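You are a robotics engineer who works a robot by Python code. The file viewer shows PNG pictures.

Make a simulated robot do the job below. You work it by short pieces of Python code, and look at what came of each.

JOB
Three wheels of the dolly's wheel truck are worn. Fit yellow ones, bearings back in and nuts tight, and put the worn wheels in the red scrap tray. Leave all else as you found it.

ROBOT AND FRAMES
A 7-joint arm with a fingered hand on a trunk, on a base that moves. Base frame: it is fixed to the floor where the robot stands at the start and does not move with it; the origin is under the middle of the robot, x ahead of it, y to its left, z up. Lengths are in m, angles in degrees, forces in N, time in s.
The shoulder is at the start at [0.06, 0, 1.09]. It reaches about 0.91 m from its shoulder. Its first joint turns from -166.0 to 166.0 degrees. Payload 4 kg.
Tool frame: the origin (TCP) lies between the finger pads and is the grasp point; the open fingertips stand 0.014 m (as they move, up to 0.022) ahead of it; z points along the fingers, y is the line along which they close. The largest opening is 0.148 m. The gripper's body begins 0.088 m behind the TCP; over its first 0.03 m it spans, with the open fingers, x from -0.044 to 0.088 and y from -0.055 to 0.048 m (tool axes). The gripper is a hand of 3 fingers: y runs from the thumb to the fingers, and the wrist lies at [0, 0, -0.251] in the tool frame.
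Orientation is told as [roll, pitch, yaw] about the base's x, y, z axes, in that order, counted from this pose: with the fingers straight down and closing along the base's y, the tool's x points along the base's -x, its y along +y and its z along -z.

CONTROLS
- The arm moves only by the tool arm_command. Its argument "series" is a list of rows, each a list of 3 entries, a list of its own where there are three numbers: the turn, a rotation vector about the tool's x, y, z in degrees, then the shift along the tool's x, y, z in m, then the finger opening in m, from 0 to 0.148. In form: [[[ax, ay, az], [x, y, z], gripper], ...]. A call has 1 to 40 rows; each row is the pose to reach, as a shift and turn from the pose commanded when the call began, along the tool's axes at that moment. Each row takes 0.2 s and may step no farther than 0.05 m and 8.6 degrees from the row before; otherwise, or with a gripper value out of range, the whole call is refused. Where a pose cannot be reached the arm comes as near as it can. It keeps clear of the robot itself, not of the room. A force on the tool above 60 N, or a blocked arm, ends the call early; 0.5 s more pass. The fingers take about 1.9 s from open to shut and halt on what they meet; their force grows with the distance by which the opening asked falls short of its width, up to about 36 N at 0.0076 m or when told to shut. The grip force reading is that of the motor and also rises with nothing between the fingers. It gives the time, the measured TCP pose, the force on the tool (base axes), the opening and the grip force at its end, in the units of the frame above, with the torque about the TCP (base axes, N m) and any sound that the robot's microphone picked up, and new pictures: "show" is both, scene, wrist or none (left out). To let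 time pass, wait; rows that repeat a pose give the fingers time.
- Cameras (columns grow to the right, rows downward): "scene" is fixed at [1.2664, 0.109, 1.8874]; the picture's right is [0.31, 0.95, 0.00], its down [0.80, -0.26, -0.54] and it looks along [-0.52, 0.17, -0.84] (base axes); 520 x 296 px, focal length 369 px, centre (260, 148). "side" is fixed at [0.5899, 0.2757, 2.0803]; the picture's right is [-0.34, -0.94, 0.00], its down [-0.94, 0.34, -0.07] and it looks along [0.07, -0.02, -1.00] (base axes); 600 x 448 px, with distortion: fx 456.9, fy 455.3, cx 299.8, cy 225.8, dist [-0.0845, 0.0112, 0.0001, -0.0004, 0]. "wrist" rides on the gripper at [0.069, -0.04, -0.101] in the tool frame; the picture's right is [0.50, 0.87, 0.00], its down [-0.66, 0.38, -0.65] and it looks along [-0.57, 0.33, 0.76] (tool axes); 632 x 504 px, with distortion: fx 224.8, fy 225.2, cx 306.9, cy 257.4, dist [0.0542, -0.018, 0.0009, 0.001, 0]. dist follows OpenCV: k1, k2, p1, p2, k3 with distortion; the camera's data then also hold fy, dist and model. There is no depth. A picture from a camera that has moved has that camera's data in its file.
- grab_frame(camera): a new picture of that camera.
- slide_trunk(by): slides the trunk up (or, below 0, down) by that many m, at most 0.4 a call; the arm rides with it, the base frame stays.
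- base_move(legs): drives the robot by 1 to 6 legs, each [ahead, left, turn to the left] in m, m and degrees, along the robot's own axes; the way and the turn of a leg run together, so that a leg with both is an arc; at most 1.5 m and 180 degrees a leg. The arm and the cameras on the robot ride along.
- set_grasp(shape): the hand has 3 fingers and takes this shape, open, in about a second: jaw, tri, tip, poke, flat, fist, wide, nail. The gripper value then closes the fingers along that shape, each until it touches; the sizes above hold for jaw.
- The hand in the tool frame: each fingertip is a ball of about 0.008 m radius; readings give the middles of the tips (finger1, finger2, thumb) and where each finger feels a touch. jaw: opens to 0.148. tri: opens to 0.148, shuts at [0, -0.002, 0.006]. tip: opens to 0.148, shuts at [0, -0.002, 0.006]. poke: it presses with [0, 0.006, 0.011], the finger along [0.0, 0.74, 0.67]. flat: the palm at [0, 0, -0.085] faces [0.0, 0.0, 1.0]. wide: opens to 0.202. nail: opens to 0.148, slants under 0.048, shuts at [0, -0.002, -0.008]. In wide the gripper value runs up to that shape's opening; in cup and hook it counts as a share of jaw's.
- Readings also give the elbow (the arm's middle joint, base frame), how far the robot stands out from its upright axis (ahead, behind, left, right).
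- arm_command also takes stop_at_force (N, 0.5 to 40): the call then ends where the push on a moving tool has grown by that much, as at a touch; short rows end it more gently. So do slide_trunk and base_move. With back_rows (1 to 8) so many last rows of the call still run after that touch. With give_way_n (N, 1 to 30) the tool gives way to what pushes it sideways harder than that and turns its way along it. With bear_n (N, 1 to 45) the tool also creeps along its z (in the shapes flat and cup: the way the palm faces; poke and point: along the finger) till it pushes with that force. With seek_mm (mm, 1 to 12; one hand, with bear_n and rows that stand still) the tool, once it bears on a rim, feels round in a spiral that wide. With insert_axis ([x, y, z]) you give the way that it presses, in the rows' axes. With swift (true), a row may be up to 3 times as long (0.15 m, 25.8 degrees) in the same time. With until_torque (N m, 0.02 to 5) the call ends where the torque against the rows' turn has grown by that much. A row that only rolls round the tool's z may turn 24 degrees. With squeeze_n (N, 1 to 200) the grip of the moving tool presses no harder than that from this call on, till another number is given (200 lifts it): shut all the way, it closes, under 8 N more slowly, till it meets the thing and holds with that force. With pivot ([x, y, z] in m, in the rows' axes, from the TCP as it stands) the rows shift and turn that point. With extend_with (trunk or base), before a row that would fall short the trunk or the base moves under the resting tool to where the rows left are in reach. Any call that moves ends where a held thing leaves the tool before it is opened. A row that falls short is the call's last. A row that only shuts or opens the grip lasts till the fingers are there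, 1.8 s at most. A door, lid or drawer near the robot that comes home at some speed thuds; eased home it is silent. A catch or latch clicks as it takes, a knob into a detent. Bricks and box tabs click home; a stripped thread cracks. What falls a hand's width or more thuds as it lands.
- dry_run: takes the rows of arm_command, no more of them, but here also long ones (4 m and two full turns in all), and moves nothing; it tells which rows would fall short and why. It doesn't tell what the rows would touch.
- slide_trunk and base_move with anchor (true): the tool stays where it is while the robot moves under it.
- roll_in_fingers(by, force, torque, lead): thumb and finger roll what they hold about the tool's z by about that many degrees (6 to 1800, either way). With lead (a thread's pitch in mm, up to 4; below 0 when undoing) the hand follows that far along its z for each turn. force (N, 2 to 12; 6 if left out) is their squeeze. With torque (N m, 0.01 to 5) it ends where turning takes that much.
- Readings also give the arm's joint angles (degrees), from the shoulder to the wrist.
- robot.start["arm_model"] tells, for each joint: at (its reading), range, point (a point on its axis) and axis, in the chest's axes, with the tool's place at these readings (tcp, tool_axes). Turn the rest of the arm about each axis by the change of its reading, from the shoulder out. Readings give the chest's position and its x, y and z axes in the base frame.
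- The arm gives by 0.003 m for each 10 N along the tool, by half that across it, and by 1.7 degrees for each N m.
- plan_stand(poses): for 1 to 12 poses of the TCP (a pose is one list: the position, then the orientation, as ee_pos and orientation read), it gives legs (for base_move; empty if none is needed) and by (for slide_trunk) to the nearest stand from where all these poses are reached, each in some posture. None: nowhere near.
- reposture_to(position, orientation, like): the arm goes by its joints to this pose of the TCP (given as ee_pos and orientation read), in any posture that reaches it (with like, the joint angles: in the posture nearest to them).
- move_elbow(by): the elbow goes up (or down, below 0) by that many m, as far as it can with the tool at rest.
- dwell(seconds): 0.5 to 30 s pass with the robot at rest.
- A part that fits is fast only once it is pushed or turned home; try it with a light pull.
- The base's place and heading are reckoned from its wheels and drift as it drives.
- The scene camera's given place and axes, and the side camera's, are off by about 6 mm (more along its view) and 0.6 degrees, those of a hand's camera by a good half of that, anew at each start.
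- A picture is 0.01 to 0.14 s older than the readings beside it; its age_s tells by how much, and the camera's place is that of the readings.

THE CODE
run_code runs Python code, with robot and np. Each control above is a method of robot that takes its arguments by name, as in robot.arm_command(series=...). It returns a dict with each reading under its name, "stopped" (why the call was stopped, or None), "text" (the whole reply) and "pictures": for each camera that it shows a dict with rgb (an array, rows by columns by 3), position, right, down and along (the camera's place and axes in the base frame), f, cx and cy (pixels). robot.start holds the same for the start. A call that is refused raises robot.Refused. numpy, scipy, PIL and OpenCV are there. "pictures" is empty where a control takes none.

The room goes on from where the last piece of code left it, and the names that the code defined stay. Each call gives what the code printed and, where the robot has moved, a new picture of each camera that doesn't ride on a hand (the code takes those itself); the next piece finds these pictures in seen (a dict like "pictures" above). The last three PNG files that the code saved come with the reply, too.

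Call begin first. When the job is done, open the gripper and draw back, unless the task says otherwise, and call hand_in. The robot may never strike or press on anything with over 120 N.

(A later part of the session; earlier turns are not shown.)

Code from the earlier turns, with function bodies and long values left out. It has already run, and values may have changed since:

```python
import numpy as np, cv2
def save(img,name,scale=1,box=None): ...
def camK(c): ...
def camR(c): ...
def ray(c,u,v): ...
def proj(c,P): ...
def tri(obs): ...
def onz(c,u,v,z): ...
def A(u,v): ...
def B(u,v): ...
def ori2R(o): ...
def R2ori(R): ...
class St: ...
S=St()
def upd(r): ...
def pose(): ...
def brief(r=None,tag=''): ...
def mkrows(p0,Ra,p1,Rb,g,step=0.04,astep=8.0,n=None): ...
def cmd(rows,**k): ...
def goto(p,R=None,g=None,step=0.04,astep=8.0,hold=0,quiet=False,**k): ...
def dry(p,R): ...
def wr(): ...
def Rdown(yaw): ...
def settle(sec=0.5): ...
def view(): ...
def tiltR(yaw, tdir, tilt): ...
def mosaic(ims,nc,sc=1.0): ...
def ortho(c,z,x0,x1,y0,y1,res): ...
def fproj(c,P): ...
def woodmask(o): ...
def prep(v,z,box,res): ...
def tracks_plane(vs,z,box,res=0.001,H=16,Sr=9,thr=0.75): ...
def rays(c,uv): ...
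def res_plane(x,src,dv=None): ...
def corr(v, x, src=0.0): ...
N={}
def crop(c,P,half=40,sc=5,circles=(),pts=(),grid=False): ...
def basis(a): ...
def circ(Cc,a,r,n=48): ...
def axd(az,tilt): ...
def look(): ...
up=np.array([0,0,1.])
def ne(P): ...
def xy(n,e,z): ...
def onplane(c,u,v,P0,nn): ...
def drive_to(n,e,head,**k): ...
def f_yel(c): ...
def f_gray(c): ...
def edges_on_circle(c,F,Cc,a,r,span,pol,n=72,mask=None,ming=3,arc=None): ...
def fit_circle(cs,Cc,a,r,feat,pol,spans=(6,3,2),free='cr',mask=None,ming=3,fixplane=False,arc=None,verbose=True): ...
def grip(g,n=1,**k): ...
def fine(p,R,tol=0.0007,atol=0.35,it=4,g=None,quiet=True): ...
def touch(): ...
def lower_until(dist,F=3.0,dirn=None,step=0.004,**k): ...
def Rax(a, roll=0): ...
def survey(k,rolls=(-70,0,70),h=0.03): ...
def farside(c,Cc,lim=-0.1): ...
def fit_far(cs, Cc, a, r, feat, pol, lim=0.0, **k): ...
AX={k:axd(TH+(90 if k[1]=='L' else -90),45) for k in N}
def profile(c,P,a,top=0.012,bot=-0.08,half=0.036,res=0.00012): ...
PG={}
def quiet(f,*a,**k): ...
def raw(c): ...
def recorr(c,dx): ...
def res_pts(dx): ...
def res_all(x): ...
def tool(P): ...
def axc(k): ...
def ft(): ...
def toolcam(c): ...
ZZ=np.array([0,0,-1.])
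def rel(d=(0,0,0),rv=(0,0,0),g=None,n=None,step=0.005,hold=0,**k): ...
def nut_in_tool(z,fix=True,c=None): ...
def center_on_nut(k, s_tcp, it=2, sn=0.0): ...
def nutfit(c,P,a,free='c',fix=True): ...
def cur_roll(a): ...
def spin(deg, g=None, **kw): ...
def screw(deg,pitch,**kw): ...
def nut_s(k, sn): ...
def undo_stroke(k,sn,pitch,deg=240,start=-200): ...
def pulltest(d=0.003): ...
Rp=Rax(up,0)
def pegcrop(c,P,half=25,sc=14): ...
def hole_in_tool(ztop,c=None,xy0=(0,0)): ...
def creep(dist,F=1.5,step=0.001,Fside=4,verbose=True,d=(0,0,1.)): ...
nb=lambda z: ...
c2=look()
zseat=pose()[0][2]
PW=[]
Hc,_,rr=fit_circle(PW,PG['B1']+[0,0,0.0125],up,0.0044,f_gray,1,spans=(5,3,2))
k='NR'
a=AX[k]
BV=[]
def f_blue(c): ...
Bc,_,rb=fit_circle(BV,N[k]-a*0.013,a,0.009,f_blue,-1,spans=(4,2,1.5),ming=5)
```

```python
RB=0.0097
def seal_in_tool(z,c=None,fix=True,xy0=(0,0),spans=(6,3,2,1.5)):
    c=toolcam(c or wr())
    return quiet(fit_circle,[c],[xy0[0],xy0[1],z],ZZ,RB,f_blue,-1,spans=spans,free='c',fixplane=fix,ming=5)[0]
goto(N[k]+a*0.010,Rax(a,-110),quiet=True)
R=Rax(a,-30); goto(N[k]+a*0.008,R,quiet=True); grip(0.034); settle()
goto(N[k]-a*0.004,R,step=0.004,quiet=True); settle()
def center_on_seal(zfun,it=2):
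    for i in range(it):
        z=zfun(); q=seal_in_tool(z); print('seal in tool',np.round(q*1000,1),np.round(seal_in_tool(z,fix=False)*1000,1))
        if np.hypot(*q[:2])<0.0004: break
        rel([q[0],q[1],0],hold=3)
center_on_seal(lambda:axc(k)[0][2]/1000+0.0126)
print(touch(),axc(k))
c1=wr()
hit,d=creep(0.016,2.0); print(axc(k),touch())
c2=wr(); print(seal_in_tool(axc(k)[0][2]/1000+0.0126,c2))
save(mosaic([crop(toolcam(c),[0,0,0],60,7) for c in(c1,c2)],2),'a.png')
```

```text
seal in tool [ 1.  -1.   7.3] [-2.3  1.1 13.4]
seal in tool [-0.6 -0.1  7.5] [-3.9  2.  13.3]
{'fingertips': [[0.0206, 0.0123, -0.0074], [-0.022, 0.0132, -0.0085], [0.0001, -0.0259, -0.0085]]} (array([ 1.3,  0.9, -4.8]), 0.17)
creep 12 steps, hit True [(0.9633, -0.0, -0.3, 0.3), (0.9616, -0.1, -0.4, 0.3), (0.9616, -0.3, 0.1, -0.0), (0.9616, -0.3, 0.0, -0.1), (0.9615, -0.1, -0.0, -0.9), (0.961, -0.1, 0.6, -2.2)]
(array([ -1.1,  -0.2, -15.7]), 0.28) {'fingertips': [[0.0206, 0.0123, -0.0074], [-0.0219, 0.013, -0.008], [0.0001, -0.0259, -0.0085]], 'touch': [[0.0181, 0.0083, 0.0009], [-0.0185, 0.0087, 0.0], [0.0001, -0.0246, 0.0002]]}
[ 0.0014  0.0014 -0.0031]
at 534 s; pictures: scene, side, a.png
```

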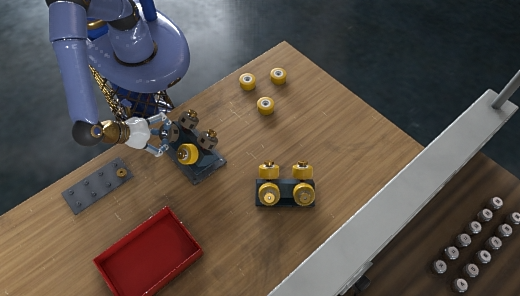

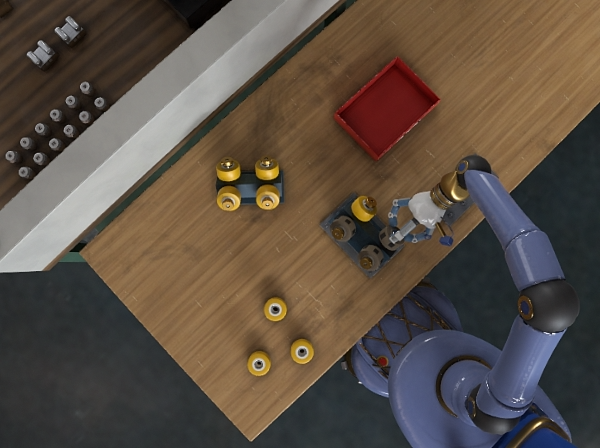

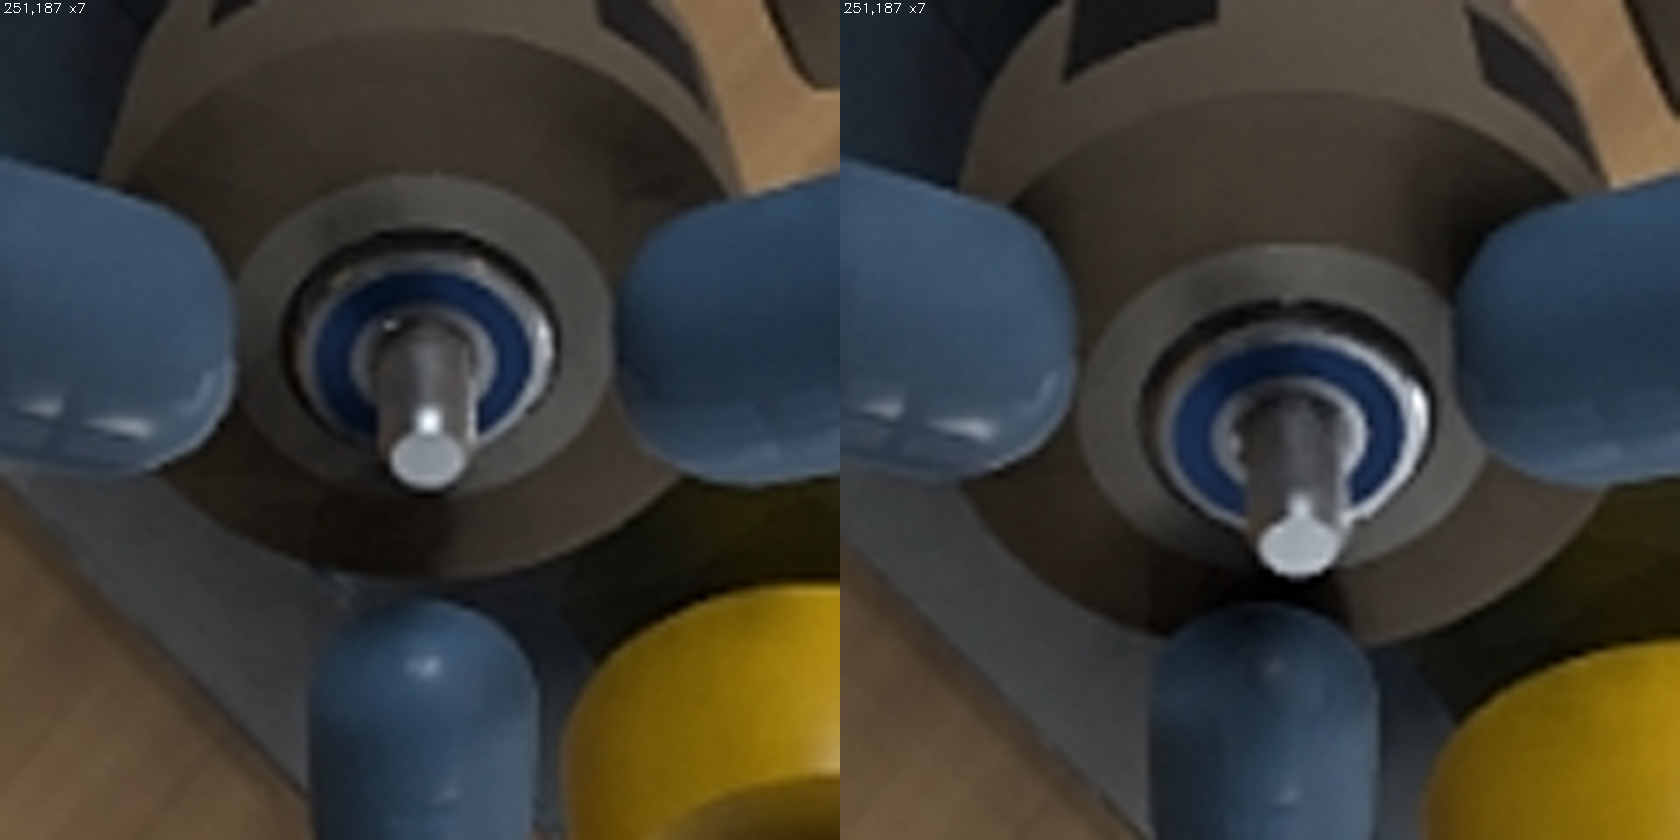

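```python
RB=0.00925
rel([0,0,-0.0015],hold=2)
center_on_seal(lambda:-0.0012,3)
r=cmd([[[0,0,0],[0,0,0],S.g]]*3,bear_n=3); print(ft(),axc(k),touch())
r=cmd([[[0,0,0],[0,0,0],0.0]]*8,bear_n=3,squeeze_n=5); print(r['text']); print(ft(),axc(k))
c1=wr(); save(crop(toolcam(c1),[0,0,0],60,8),'a.png')
```

```text
seal in tool [ 0.6  1.8 -1.2] [ 1.4  1.3 -2.4]
seal in tool [ 0.1  0.1 -1.2] [ 0.5 -0.1 -1.8]
(array([ 0.1, -0. , -2.6]), array([ 0.009, -0.038,  0.032])) (array([  0.6,   1. , -16.2]), 0.23) {'fingertips': [[0.022, 0.0125, -0.0082], [-0.0221, 0.0136, -0.0082], [0.0001, -0.0259, -0.0085]], 'touch': [[0.0194, 0.0074, 0.0002], [-0.0173, 0.0087, 0.0], [0.0, -0.0249, -0.0006]]}
time_s: 538.1
ee_pos: [0.5454, 0.006, 0.9605]
orientation: [27.0, 37.9, -28.8]
contact_force: [2.0, -1.4, 3.1]
mean force: [1.15, -1.25, 2.45]
moment: [-0.01, -0.01, 0.0]
width: 0.0173
grasp_force: 4.8
shape: nail
fingertips: [[0.0138, 0.008, -0.0081], [-0.0132, 0.0083, -0.0085], [-0.0002, -0.0171, -0.0091]]
touch: [[0.0111, 0.0051, -0.0006], [-0.0096, 0.0036, -0.0012], [0.0, -0.0127, -0.0012]]
joint angles: [46.8, 40.9, 10.8, 90.7, 29.5, 79.1, -78.4]
elbow: [0.3448, -0.1151, 1.3222]
joints allow a turn about the tool's z of: [270.0, -160.0]
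trunk travel left (down, up): [-0.525, 0.065]
robot x, y, heading: [0.0616, -0.0506, 24.2]
stands out: [0.528, 0.351, 0.337, 0.389]
chest position: [0.0603, -0.0493, 1.0902]
chest axes: [[0.9133, 0.4072, 0.0], [-0.4072, 0.9133, 0.0001], [0.0001, -0.0001, 1.0]]
(array([ 0.2,  0.8, -2.8]), array([ 0.003, -0.013, -0.004])) (array([  0.4,  -0.1, -16.5]), 0.36)
at 538 s; pictures: scene, side, a.png
```

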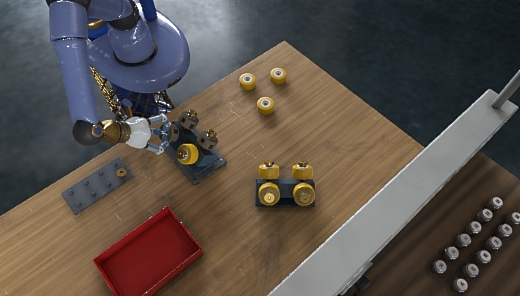

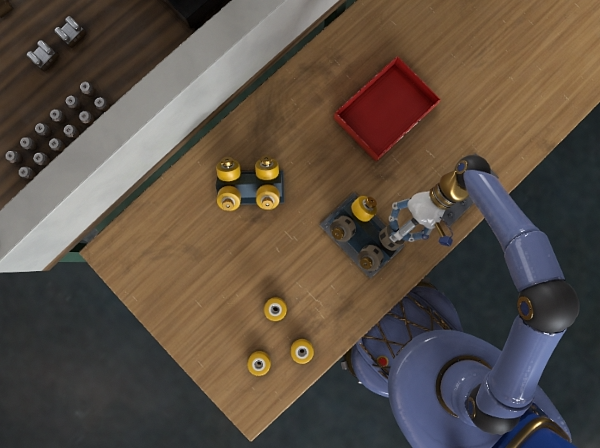

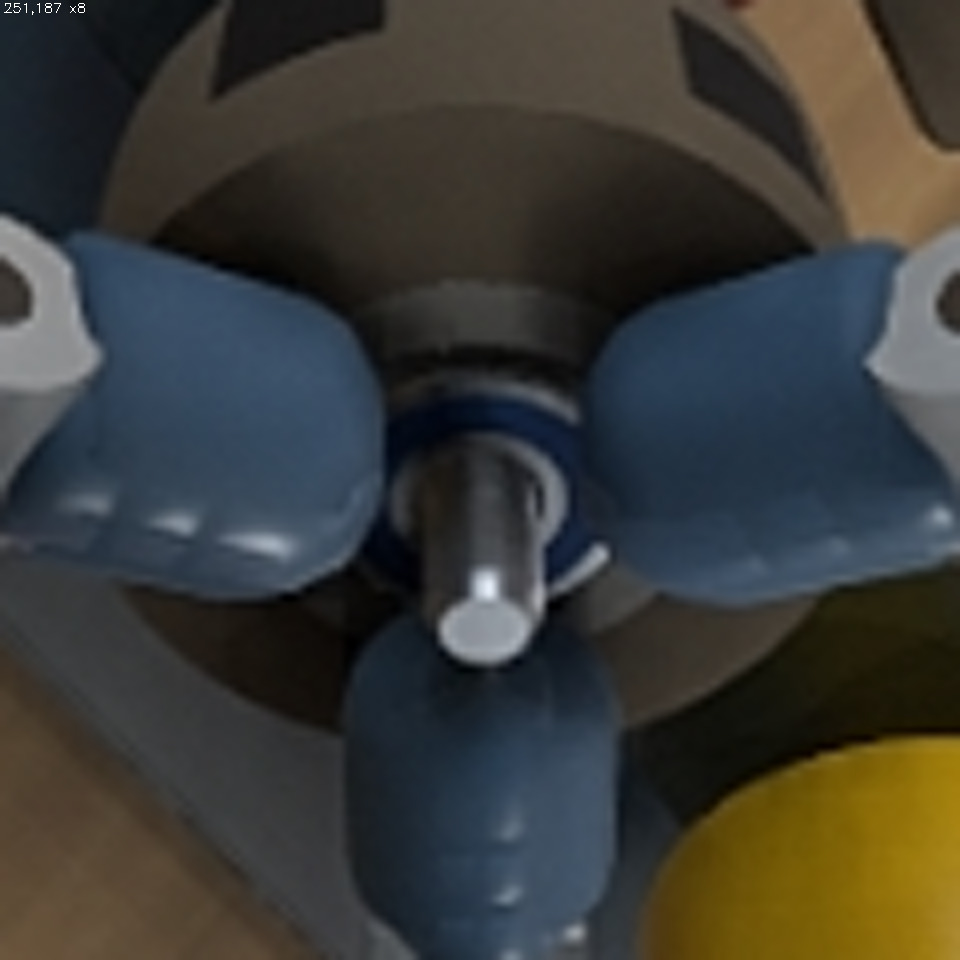

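```python
ims=[]
for i in range(8):
    r=rel([0,0,-0.001],n=1,hold=2); c=wr()
    print(i,ft()[0],r['width'],r['grasp_force'],r.get('touch'),axc(k)[0],r['stopped'])
    if i%2: ims.append(crop(toolcam(c),[0,0,0],45,7))
    if r['stopped'] or ft()[0][2]>4: break
save(mosaic(ims,2),'a.png')
```

```text
0 [ 0.9  2.1 -0.5] 0.0173 5.1 [[0.0112, 0.0052, -0.0006], [-0.0094, 0.0038, -0.0013], [0.0005, -0.0116, -0.0015]] [  0.3  -0.2 -16.3] None
1 [0.7 1.6 0.2] 0.0172 5.0 [[0.0102, 0.0044, -0.0008], [-0.0092, 0.0035, -0.0011], [-0.0002, -0.0125, -0.0015]] [ -0.6   0.6 -14.7] None
2 [0.3 1.8 0.5] 0.0168 4.5 [[0.0096, 0.0052, -0.0005], [-0.0088, 0.0042, -0.0019], [-0.0006, -0.0125, -0.0016]] [  0.7  -0.9 -13.2] None
3 [ 0.5 -0.3 -0. ] 0.0167 5.4 [[0.0098, 0.0048, -0.0006], [-0.0085, 0.0037, -0.0011], [-0.0006, -0.0125, -0.0019]] [  0.8  -1.1 -12.5] None
4 [ 0.4  0.  -0.1] 0.0168 4.7 [[0.0096, 0.0049, -0.0004], [-0.009, 0.0041, -0.0012], [0.0001, -0.0117, -0.002]] [  0.9  -1.  -12.6] None
5 [0.4 0.8 0.3] 0.0167 5.1 [[0.0099, 0.0045, -0.0008], [-0.0101, 0.004, -0.0012], [0.0002, -0.0119, -0.0026]] [  0.6   0.7 -11.8] None
6 [ 0.5 -0.2  0.1] 0.0167 5.1 [[0.0104, 0.0052, -0.001], [-0.0094, 0.0043, -0.002], [-0.0006, -0.012, -0.0023]] [ 0.7  1.  -9.1] None
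7 [-0.4  0.4  0.3] 0.0168 5.1 [[0.0099, 0.0043, -0.0015], [-0.0089, 0.0037, -0.0008], [0.0001, -0.0118, -0.0013]] [ 1.1  1.2 -8.7] None
at 544 s; pictures: scene, side, a.png
```

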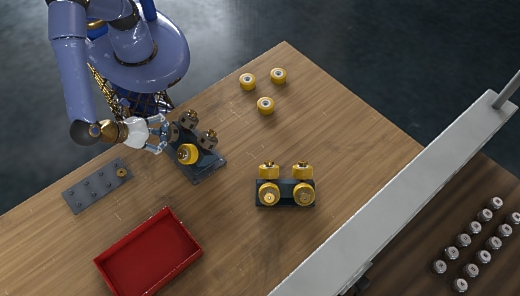

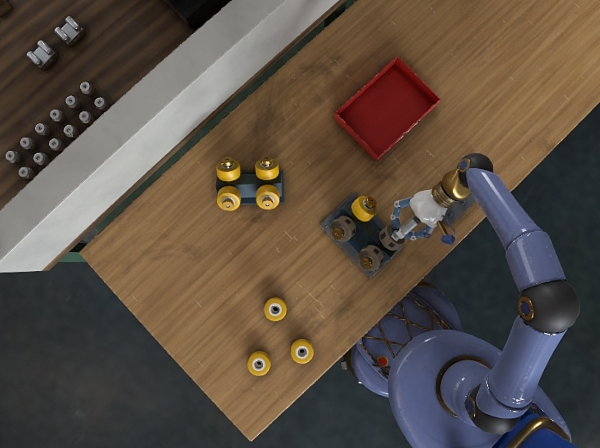

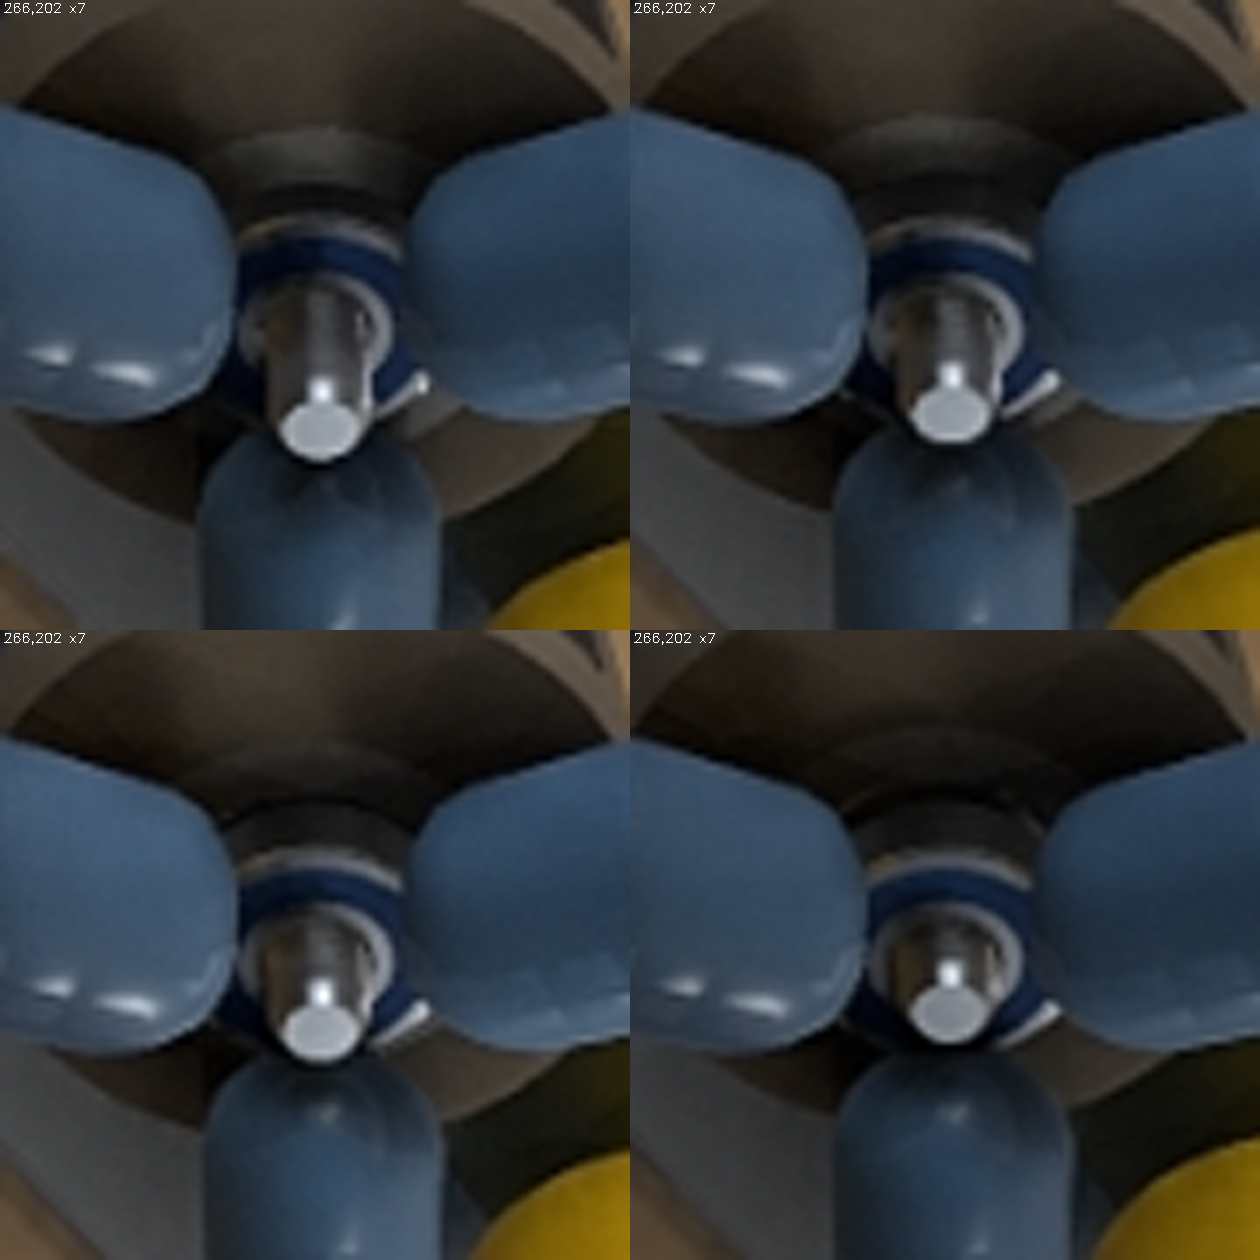

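```python
def slide(dist,step=0.001,Fax=3.0,gain=0.0003,dead=0.6,verbose=False,maxside=0.0008):
    # axial travel (dist>0: forward), giving way to side forces
    n=int(round(abs(dist)/step));sg=np.sign(dist);log=[];hit=False;f=ft()[0] if 'mean force' in S.r else np.zeros(3)
    for i in range(n):
        fs=f[:2].copy();m=np.linalg.norm(fs);lat=fs/m*min(maxside,gain*m) if m>dead else np.zeros(2)
        r=rel([lat[0],lat[1],sg*step],n=1,hold=3);f=ft()[0];log.append(tuple(float(x) for x in f)+(r['width'],))
        if r['stopped']: print('STOP',r['stopped']);hit=True;break
        if -sg*f[2]>Fax: hit=True;break
    print('slide',round(sg*(i+1)*step*1000,1),'mm hit',hit,log if verbose else log[-4:])
    return hit,(i+1)*step
slide(-0.016,verbose=True); print(axc(k),touch())
c1=wr(); rel([0,0,-0.02],step=0.004); c2=look()
save(mosaic([crop(toolcam(c),[0,0,0.005],60,7) for c in(c1,c2)],2),'a.png'); print(touch())
```

```text
slide -16.0 mm hit False [(0.6, 2.3, 0.3, 0.0171), (1.1, 1.3, 0.8, 0.0171), (0.7, 0.6, 0.4, 0.0162), (0.2, -0.0, -0.1, 0.0166), (-0.5, -0.5, 0.7, 0.0165), (0.3, -0.2, -0.2, 0.0165), (-0.0, 0.1, 0.3, 0.0165), (0.8, 0.3, -0.1, 0.0165), (1.0, 0.6, 0.1, 0.0163), (-0.2, 0.3, 0.1, 0.0163), (0.5, 0.3, -0.1, 0.0163), (-0.1, -0.2, 0.1, 0.0167), (0.1, -0.0, 0.3, 0.0167), (-0.2, 0.0, 0.1, 0.0167), (-0.0, -0.4, 0.1, 0.0167), (-0.3, 0.3, 0.0, 0.0167)]
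(array([0.4, 1.1, 8.3]), 0.23) {'fingertips': [[0.013, 0.0066, -0.0077], [-0.0131, 0.0072, -0.0073], [0.0001, -0.0167, -0.0079]], 'touch': [[0.0103, 0.0027, -0.0014], [-0.0101, 0.0037, -0.0008], [-0.0004, -0.0126, -0.0014]]}
{'fingertips': [[0.0135, 0.0086, -0.0081], [-0.0131, 0.0072, -0.0073], [0.0, -0.0174, -0.009]], 'touch': [[0.0107, 0.0035, -0.0015], [-0.0101, 0.0036, -0.001], [0.0002, -0.0113, -0.0019]]}
at 560 s; pictures: scene, side, a.png
```

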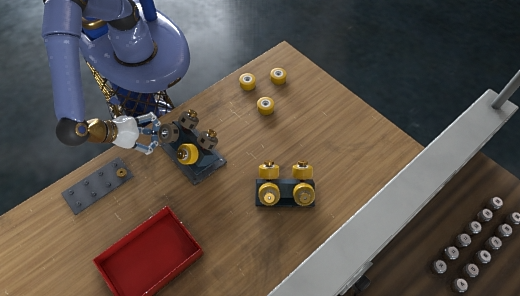

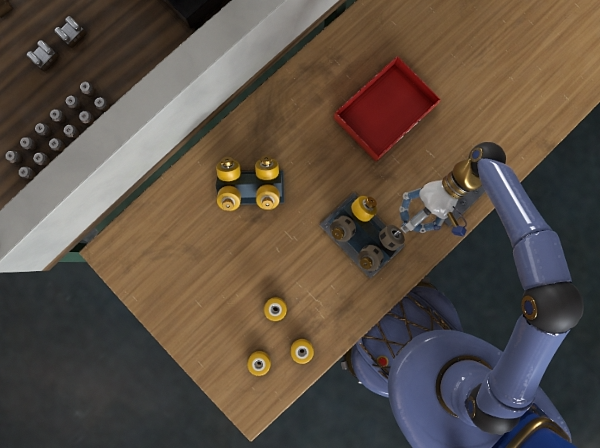

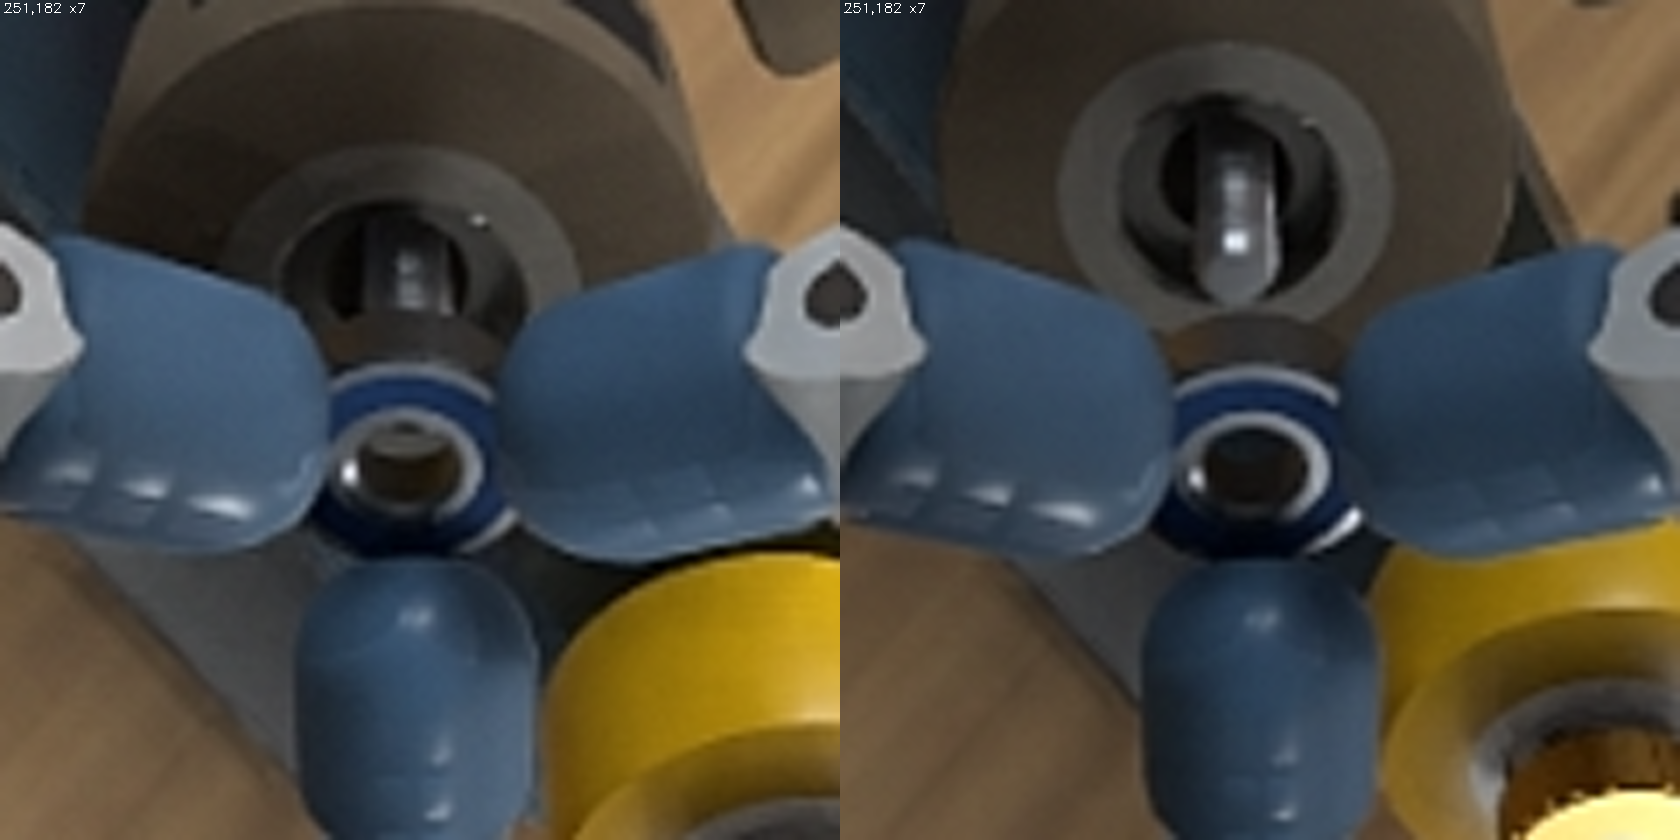

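```python
def bore_in_tool(z,c=None,xy0=(0,0)):
    c=toolcam(c or wr())
    Cc,_,r=quiet(fit_circle,[c],[xy0[0],xy0[1],z],ZZ,0.0062,f_blue,1,spans=(3,2,1.5),free='cr',fixplane=True,ming=5)
    return Cc,r
ZB=-0.0025
print(bore_in_tool(ZB,c1),bore_in_tool(ZB,c2))
goto(N[k]+a*0.07,Rax(a,-10),step=0.02,astep=5,quiet=True)
pk_='A3'
goto(PG[pk_]+[0,0,0.08],Rp,step=0.025,astep=5,quiet=True)
goto(PG[pk_]+[0,0,0.030],Rp,step=0.015,quiet=True)
c=look();h,rr=bore_in_tool(ZB,c);print(h,rr,tool(PG[pk_]),touch())
def pegcrop(c,P,half=25,sc=14): return crop(c,P,half,sc,[(P,up,0.003),(P-[0,0,0.005],up,0.007,(255,0,0))])
save(mosaic([crop(c,PG[pk_],70,5),pegcrop(c,PG[pk_])],2),'a.png')
```

```text
(array([-0.0001, -0.0019, -0.0025]), np.float64(0.006380588971490623)) (array([-0.    , -0.0012, -0.0025]), np.float64(0.006353825374054541))
[-0.0001 -0.0013 -0.0025] 0.0060916577922206045 [-0.0015  0.0004  0.0281] {'fingertips': [[0.0128, 0.0077, -0.0081], [-0.0131, 0.0081, -0.0078], [-0.0001, -0.0162, -0.0077]], 'touch': [[0.0097, 0.0024, -0.0014], [-0.0096, 0.0038, -0.0013], [-0.0008, -0.0125, -0.0011]]}
at 565 s; pictures: scene, side, a.png
```

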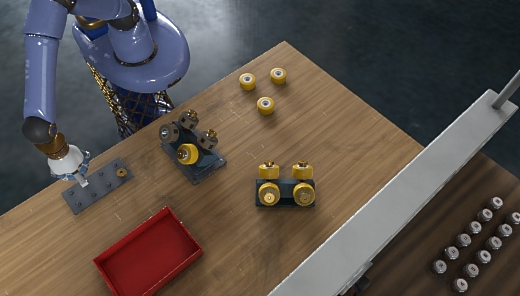

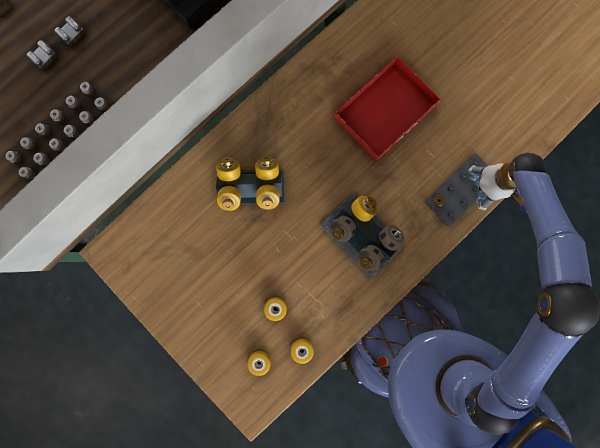

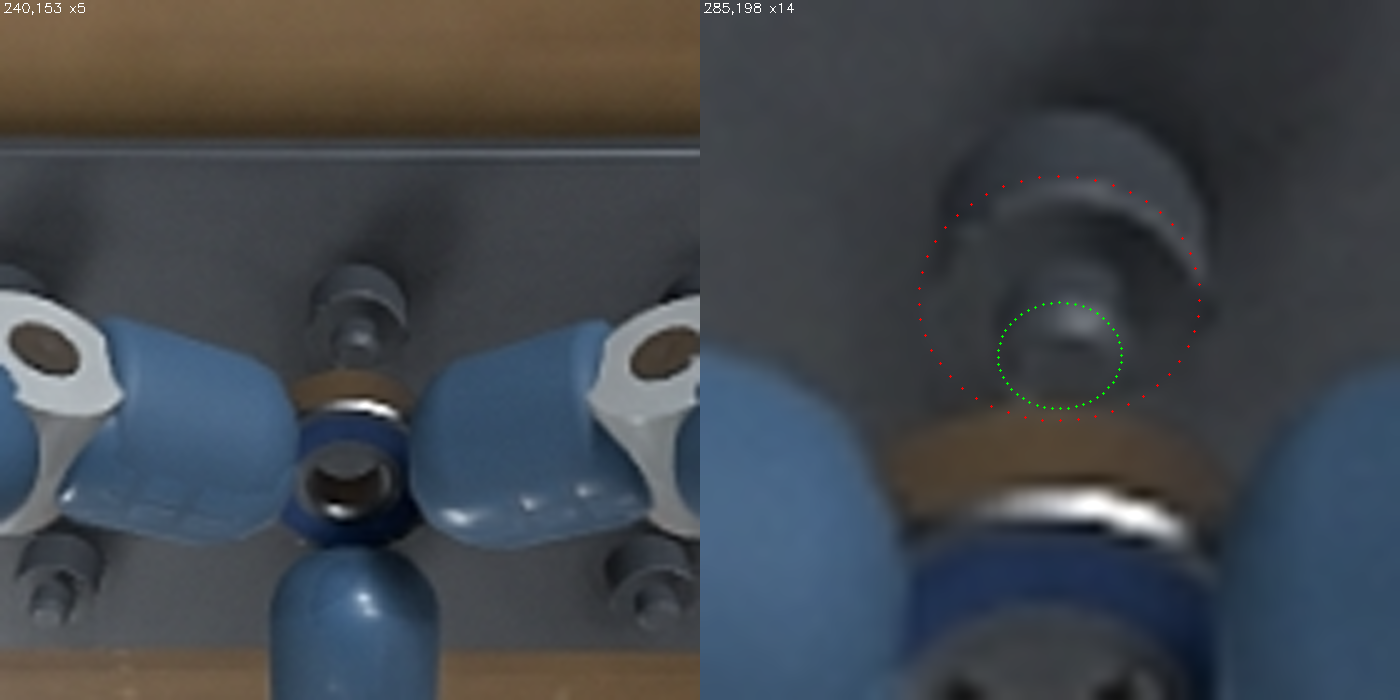

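```python
def avg_tool(P,n=3):
    # readings are redrawn only after motion: average over tiny axial moves
    out=[tool(P)]
    for i in range(n-1):
        sg=-1 if i%2==0 else 1
        rel([0,0,sg*0.002],n=1,hold=2); t=tool(P); t[2]+=(0.002*sg if i%2==0 else 0); out.append(t)
    if n%2==0: rel([0,0,0.002],n=1,hold=2)
    return np.array(out)
t=tool(PG[pk_]); rel([t[0]-h[0]-0.0004,t[1]-h[1]+0.0003,0.018],step=0.004,hold=2)
c=look(); print(tool(PG[pk_]),bore_in_tool(ZB,c))
save(mosaic([crop(c,PG[pk_],70,5),pegcrop(c,PG[pk_])],2),'a.png')
```

```text
[ 0.     -0.0036  0.0103] (array([-0.0003, -0.0013, -0.0025]), np.float64(0.006113993418808796))
at 567 s; pictures: scene, side, a.png
```

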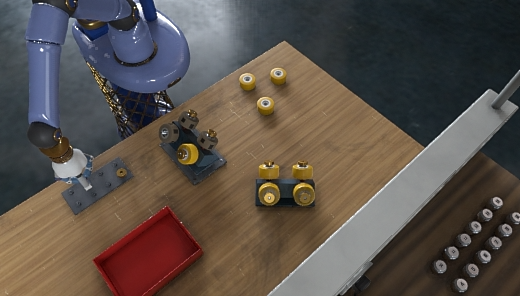

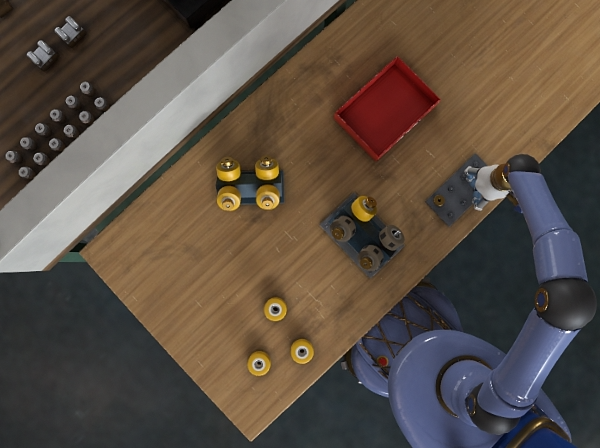

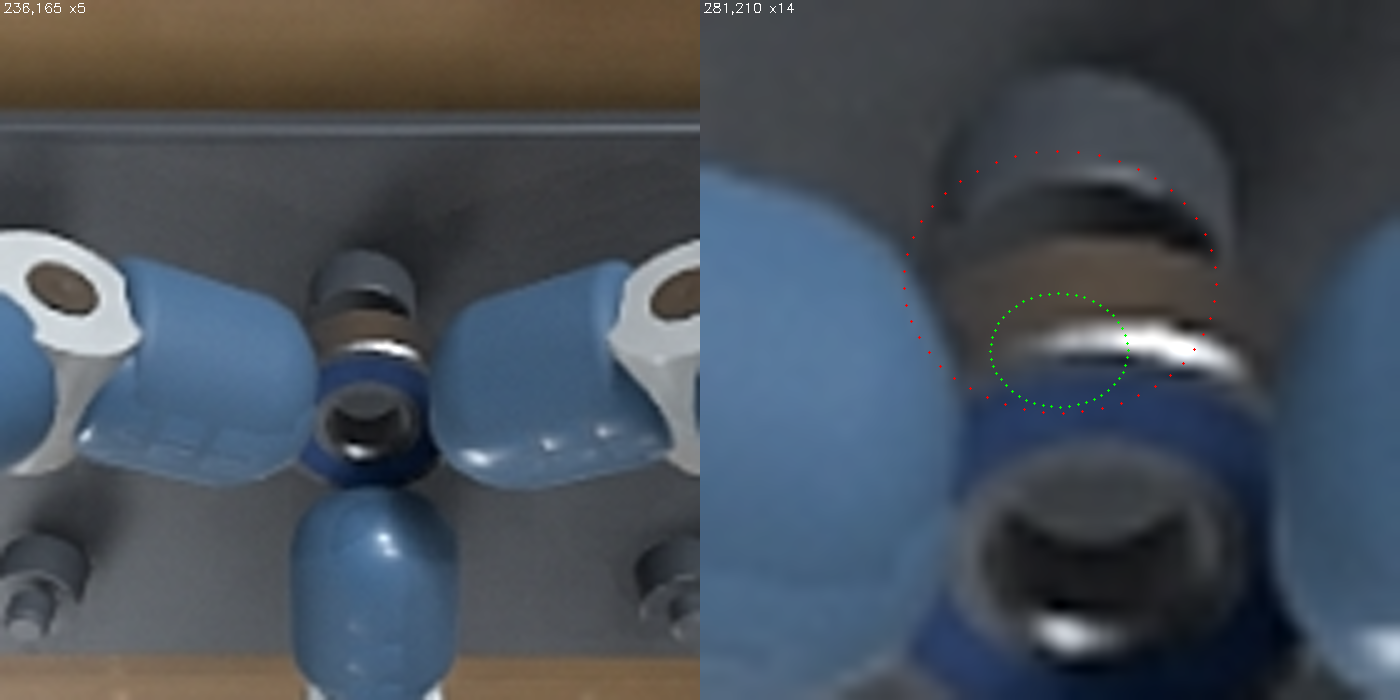

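```python
rel([0.00015,-0.0007,0.003],hold=3)
hit,d=slide(0.011,Fax=1.2,verbose=True); print(pose()[0],tool(PG[pk_]),touch())
c=look(); print(bore_in_tool(ZB,c))
save(mosaic([crop(c,PG[pk_],70,5),pegcrop(c,PG[pk_])],2),'a.png')
```

```text
slide 8.0 mm hit True [(0.0, -0.3, 0.0, 0.0167), (-0.0, 0.0, 0.4, 0.0167), (-0.0, 0.2, 0.1, 0.0163), (-0.3, -0.1, 0.2, 0.0163), (-0.0, 0.1, 0.1, 0.0165), (0.0, 0.4, 0.0, 0.0167), (0.1, -0.1, 0.3, 0.0167), (-0.4, 0.1, -2.4, 0.0166)]
[ 0.5744 -0.2683  0.8689] [ 0.0003 -0.0032  0.0009] {'fingertips': [[0.0125, 0.008, -0.0084], [-0.0135, 0.008, -0.0093], [0.0, -0.0177, -0.008]], 'touch': [[0.0092, 0.0052, -0.0002], [-0.0101, 0.0023, -0.0021], [-0.0008, -0.014, -0.0012]]}
(array([-0.0001, -0.0017, -0.0025]), np.float64(0.00617531928988225))
at 576 s; pictures: scene, side, a.png
```

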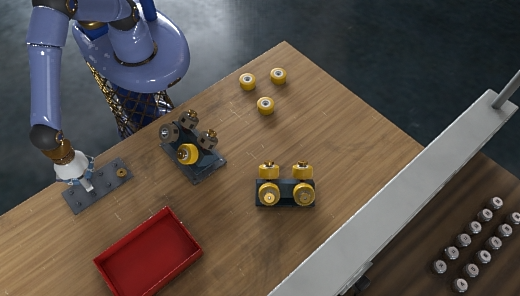

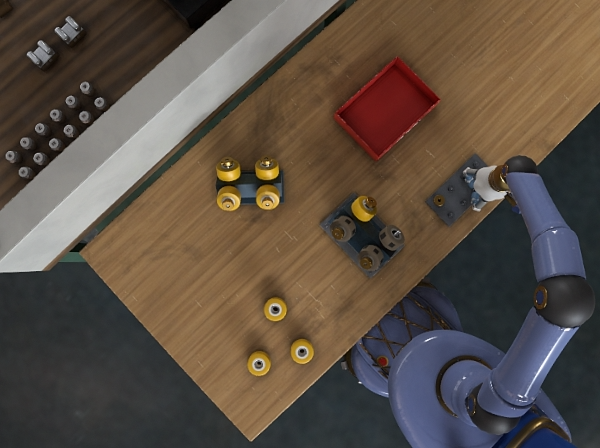

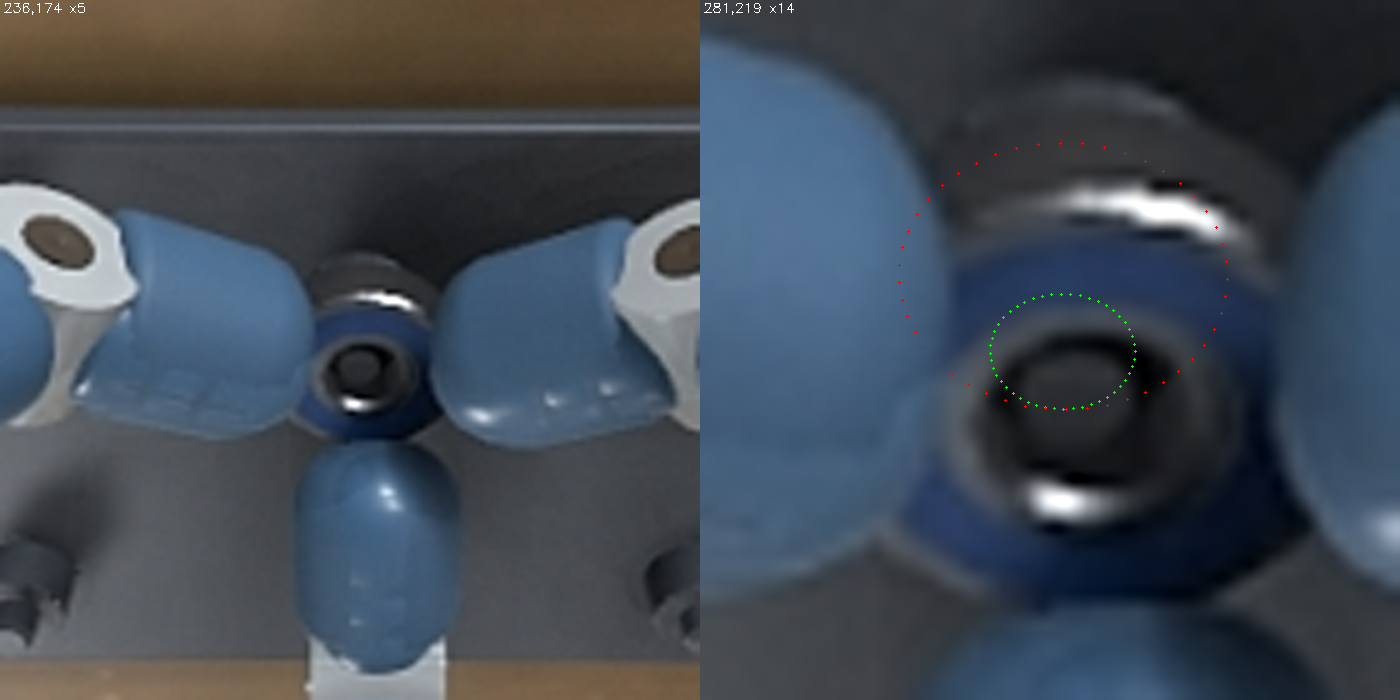

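```python
rel([0,0,-0.0005],hold=2); grip(0.036); rel([0,0,-0.025],step=0.006); c1=look()
BRG=fit_circle([c1],PG[pk_]+[0,0,0.002],up,RB,f_blue,-1,free='c',fixplane=True,ming=5)[0]; print(BRG-PG[pk_])
goto(PG[pk_]+[0,0,0.12],Rp,quiet=True)
upd(robot.set_grasp(shape='tri')); S.g=0.148; grip(0.085)
R=Rax(a,-30)
goto(N[k]+a*0.05,R,quiet=True); goto(N[k]+a*0.005,R,step=0.015,quiet=True); c2=look()
def hub_worn(c,P,a,free='c',fix=True):
    return fit_circle([c],P,a,0.0171,lambda c:f_blue(c),-1,free=free,fixplane=fix,ming=1.5)[0]
Hw=hub_worn(c2,N[k]-0.0148*a,a); print(tool(Hw),tool(N[k]-0.0148*a))
save(mosaic([crop(c1,PG[pk_],60,7),crop(c2,Hw,60,7,[(Hw,a,0.0171)])],2),'a.png')
```

```text
circle [ 0.5745 -0.2695  0.87  ] axis [0. 0. 1.] r 0.0092 n [72] med px 0.36
[0.0008 0.0019 0.002 ]
circle [0.5458 0.0038 0.9608] axis [ 0.262  -0.6568  0.7071] r 0.0171 n [72] med px 0.18
[0.0026 0.0009 0.0212] [0.0038 0.0017 0.0212]
at 587 s; pictures: scene, side, a.png
```

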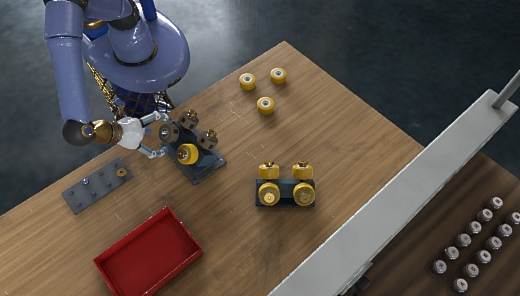

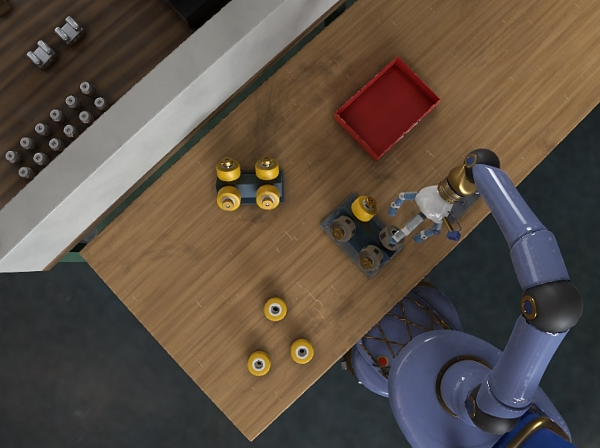

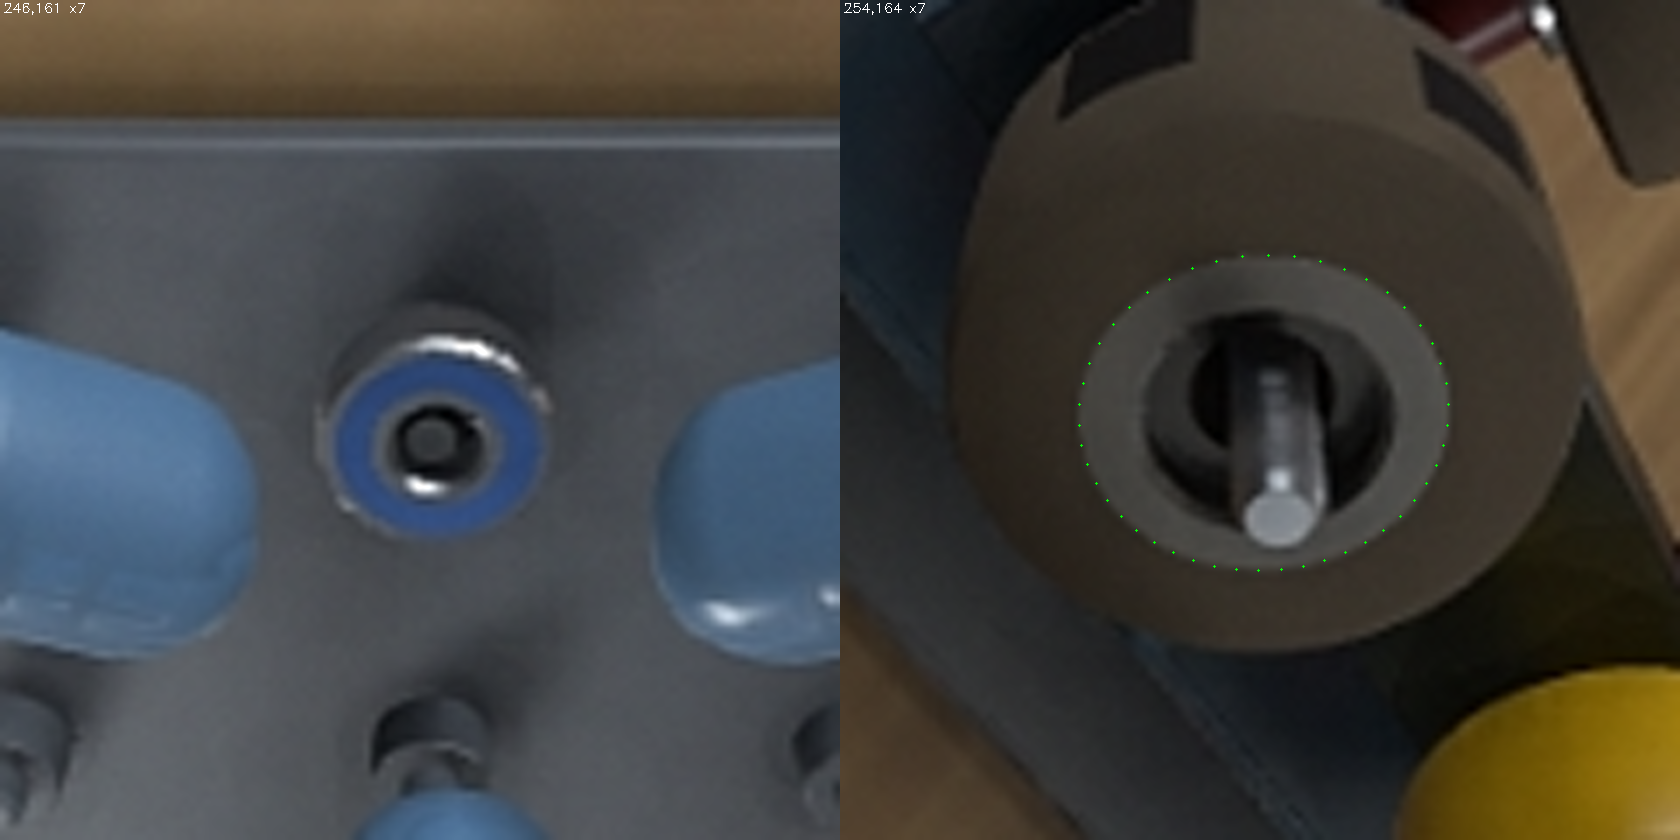

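```python
t=(tool(Hw)+tool(N[k]-0.0148*a))/2
rel([t[0],t[1],0.015],step=0.005,stop_at_force=4); settle()
c=look();Hw=hub_worn(c,N[k]-0.0148*a,a);t=tool(Hw);print(t)
r=rel([t[0],t[1],t[2]+0.0107],step=0.004,stop_at_force=4); print(r['stopped']); settle(); print(axc(k),ft())
grip(0.0,squeeze_n=12); grip(0.0,3); print(ft(),S.r['width'],touch())
c1=look(); H0=hub_worn(toolcam(c1),[0,0,-0.0107],ZZ)
hit,d=slide(-0.012,Fax=4,verbose=True); c2=look(); print(axc(k))
save(mosaic([crop(toolcam(c),[0,0,0],90,4) for c in(c1,c2)],2),'a.png')
```

```text
circle [0.546  0.0047 0.9614] axis [ 0.262  -0.6568  0.7071] r 0.0171 n [72] med px 0.16
[-0.0012 -0.0003  0.0051]
None
(array([ -0.3,   0.1, -23.4]), 0.51) (array([-0.3, -0.1, -0.4]), array([-0.001,  0.012,  0.034]))
(array([ 0.3, -0.7,  0.6]), array([ 0.008,  0.011, -0.03 ])) 0.0549 {'fingertips': [[0.0299, 0.0182, 0.006], [-0.0312, 0.0177, 0.0052], [-0.0001, -0.034, 0.0064]], 'touch': [[0.0259, 0.0149, 0.0061], [-0.0268, 0.0153, 0.0055], [-0.0012, -0.0293, 0.0049]]}
circle [ 0.0002  0.0003 -0.0107] axis [ 0.  0. -1.] r 0.0171 n [72] med px 0.12
slide -12.0 mm hit False [(0.5, 0.1, 0.3, 0.0549), (0.2, 0.8, 0.4, 0.0548), (0.6, 0.7, 1.1, 0.0546), (-0.4, 0.6, 0.7, 0.0543), (-0.3, -0.1, 0.6, 0.0545), (-0.7, -0.2, 0.6, 0.0545), (-0.0, -0.2, 1.0, 0.0545), (-0.4, -0.5, 0.3, 0.0544), (-0.5, -0.3, 0.4, 0.0544), (-0.5, 0.0, 0.8, 0.0541), (-0.8, -0.4, 0.3, 0.0541), (-0.7, -0.5, 0.7, 0.0541)]
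(array([ -1.5,  -0.2, -12.2]), 0.31)
at 606 s; pictures: scene, side, a.png
```

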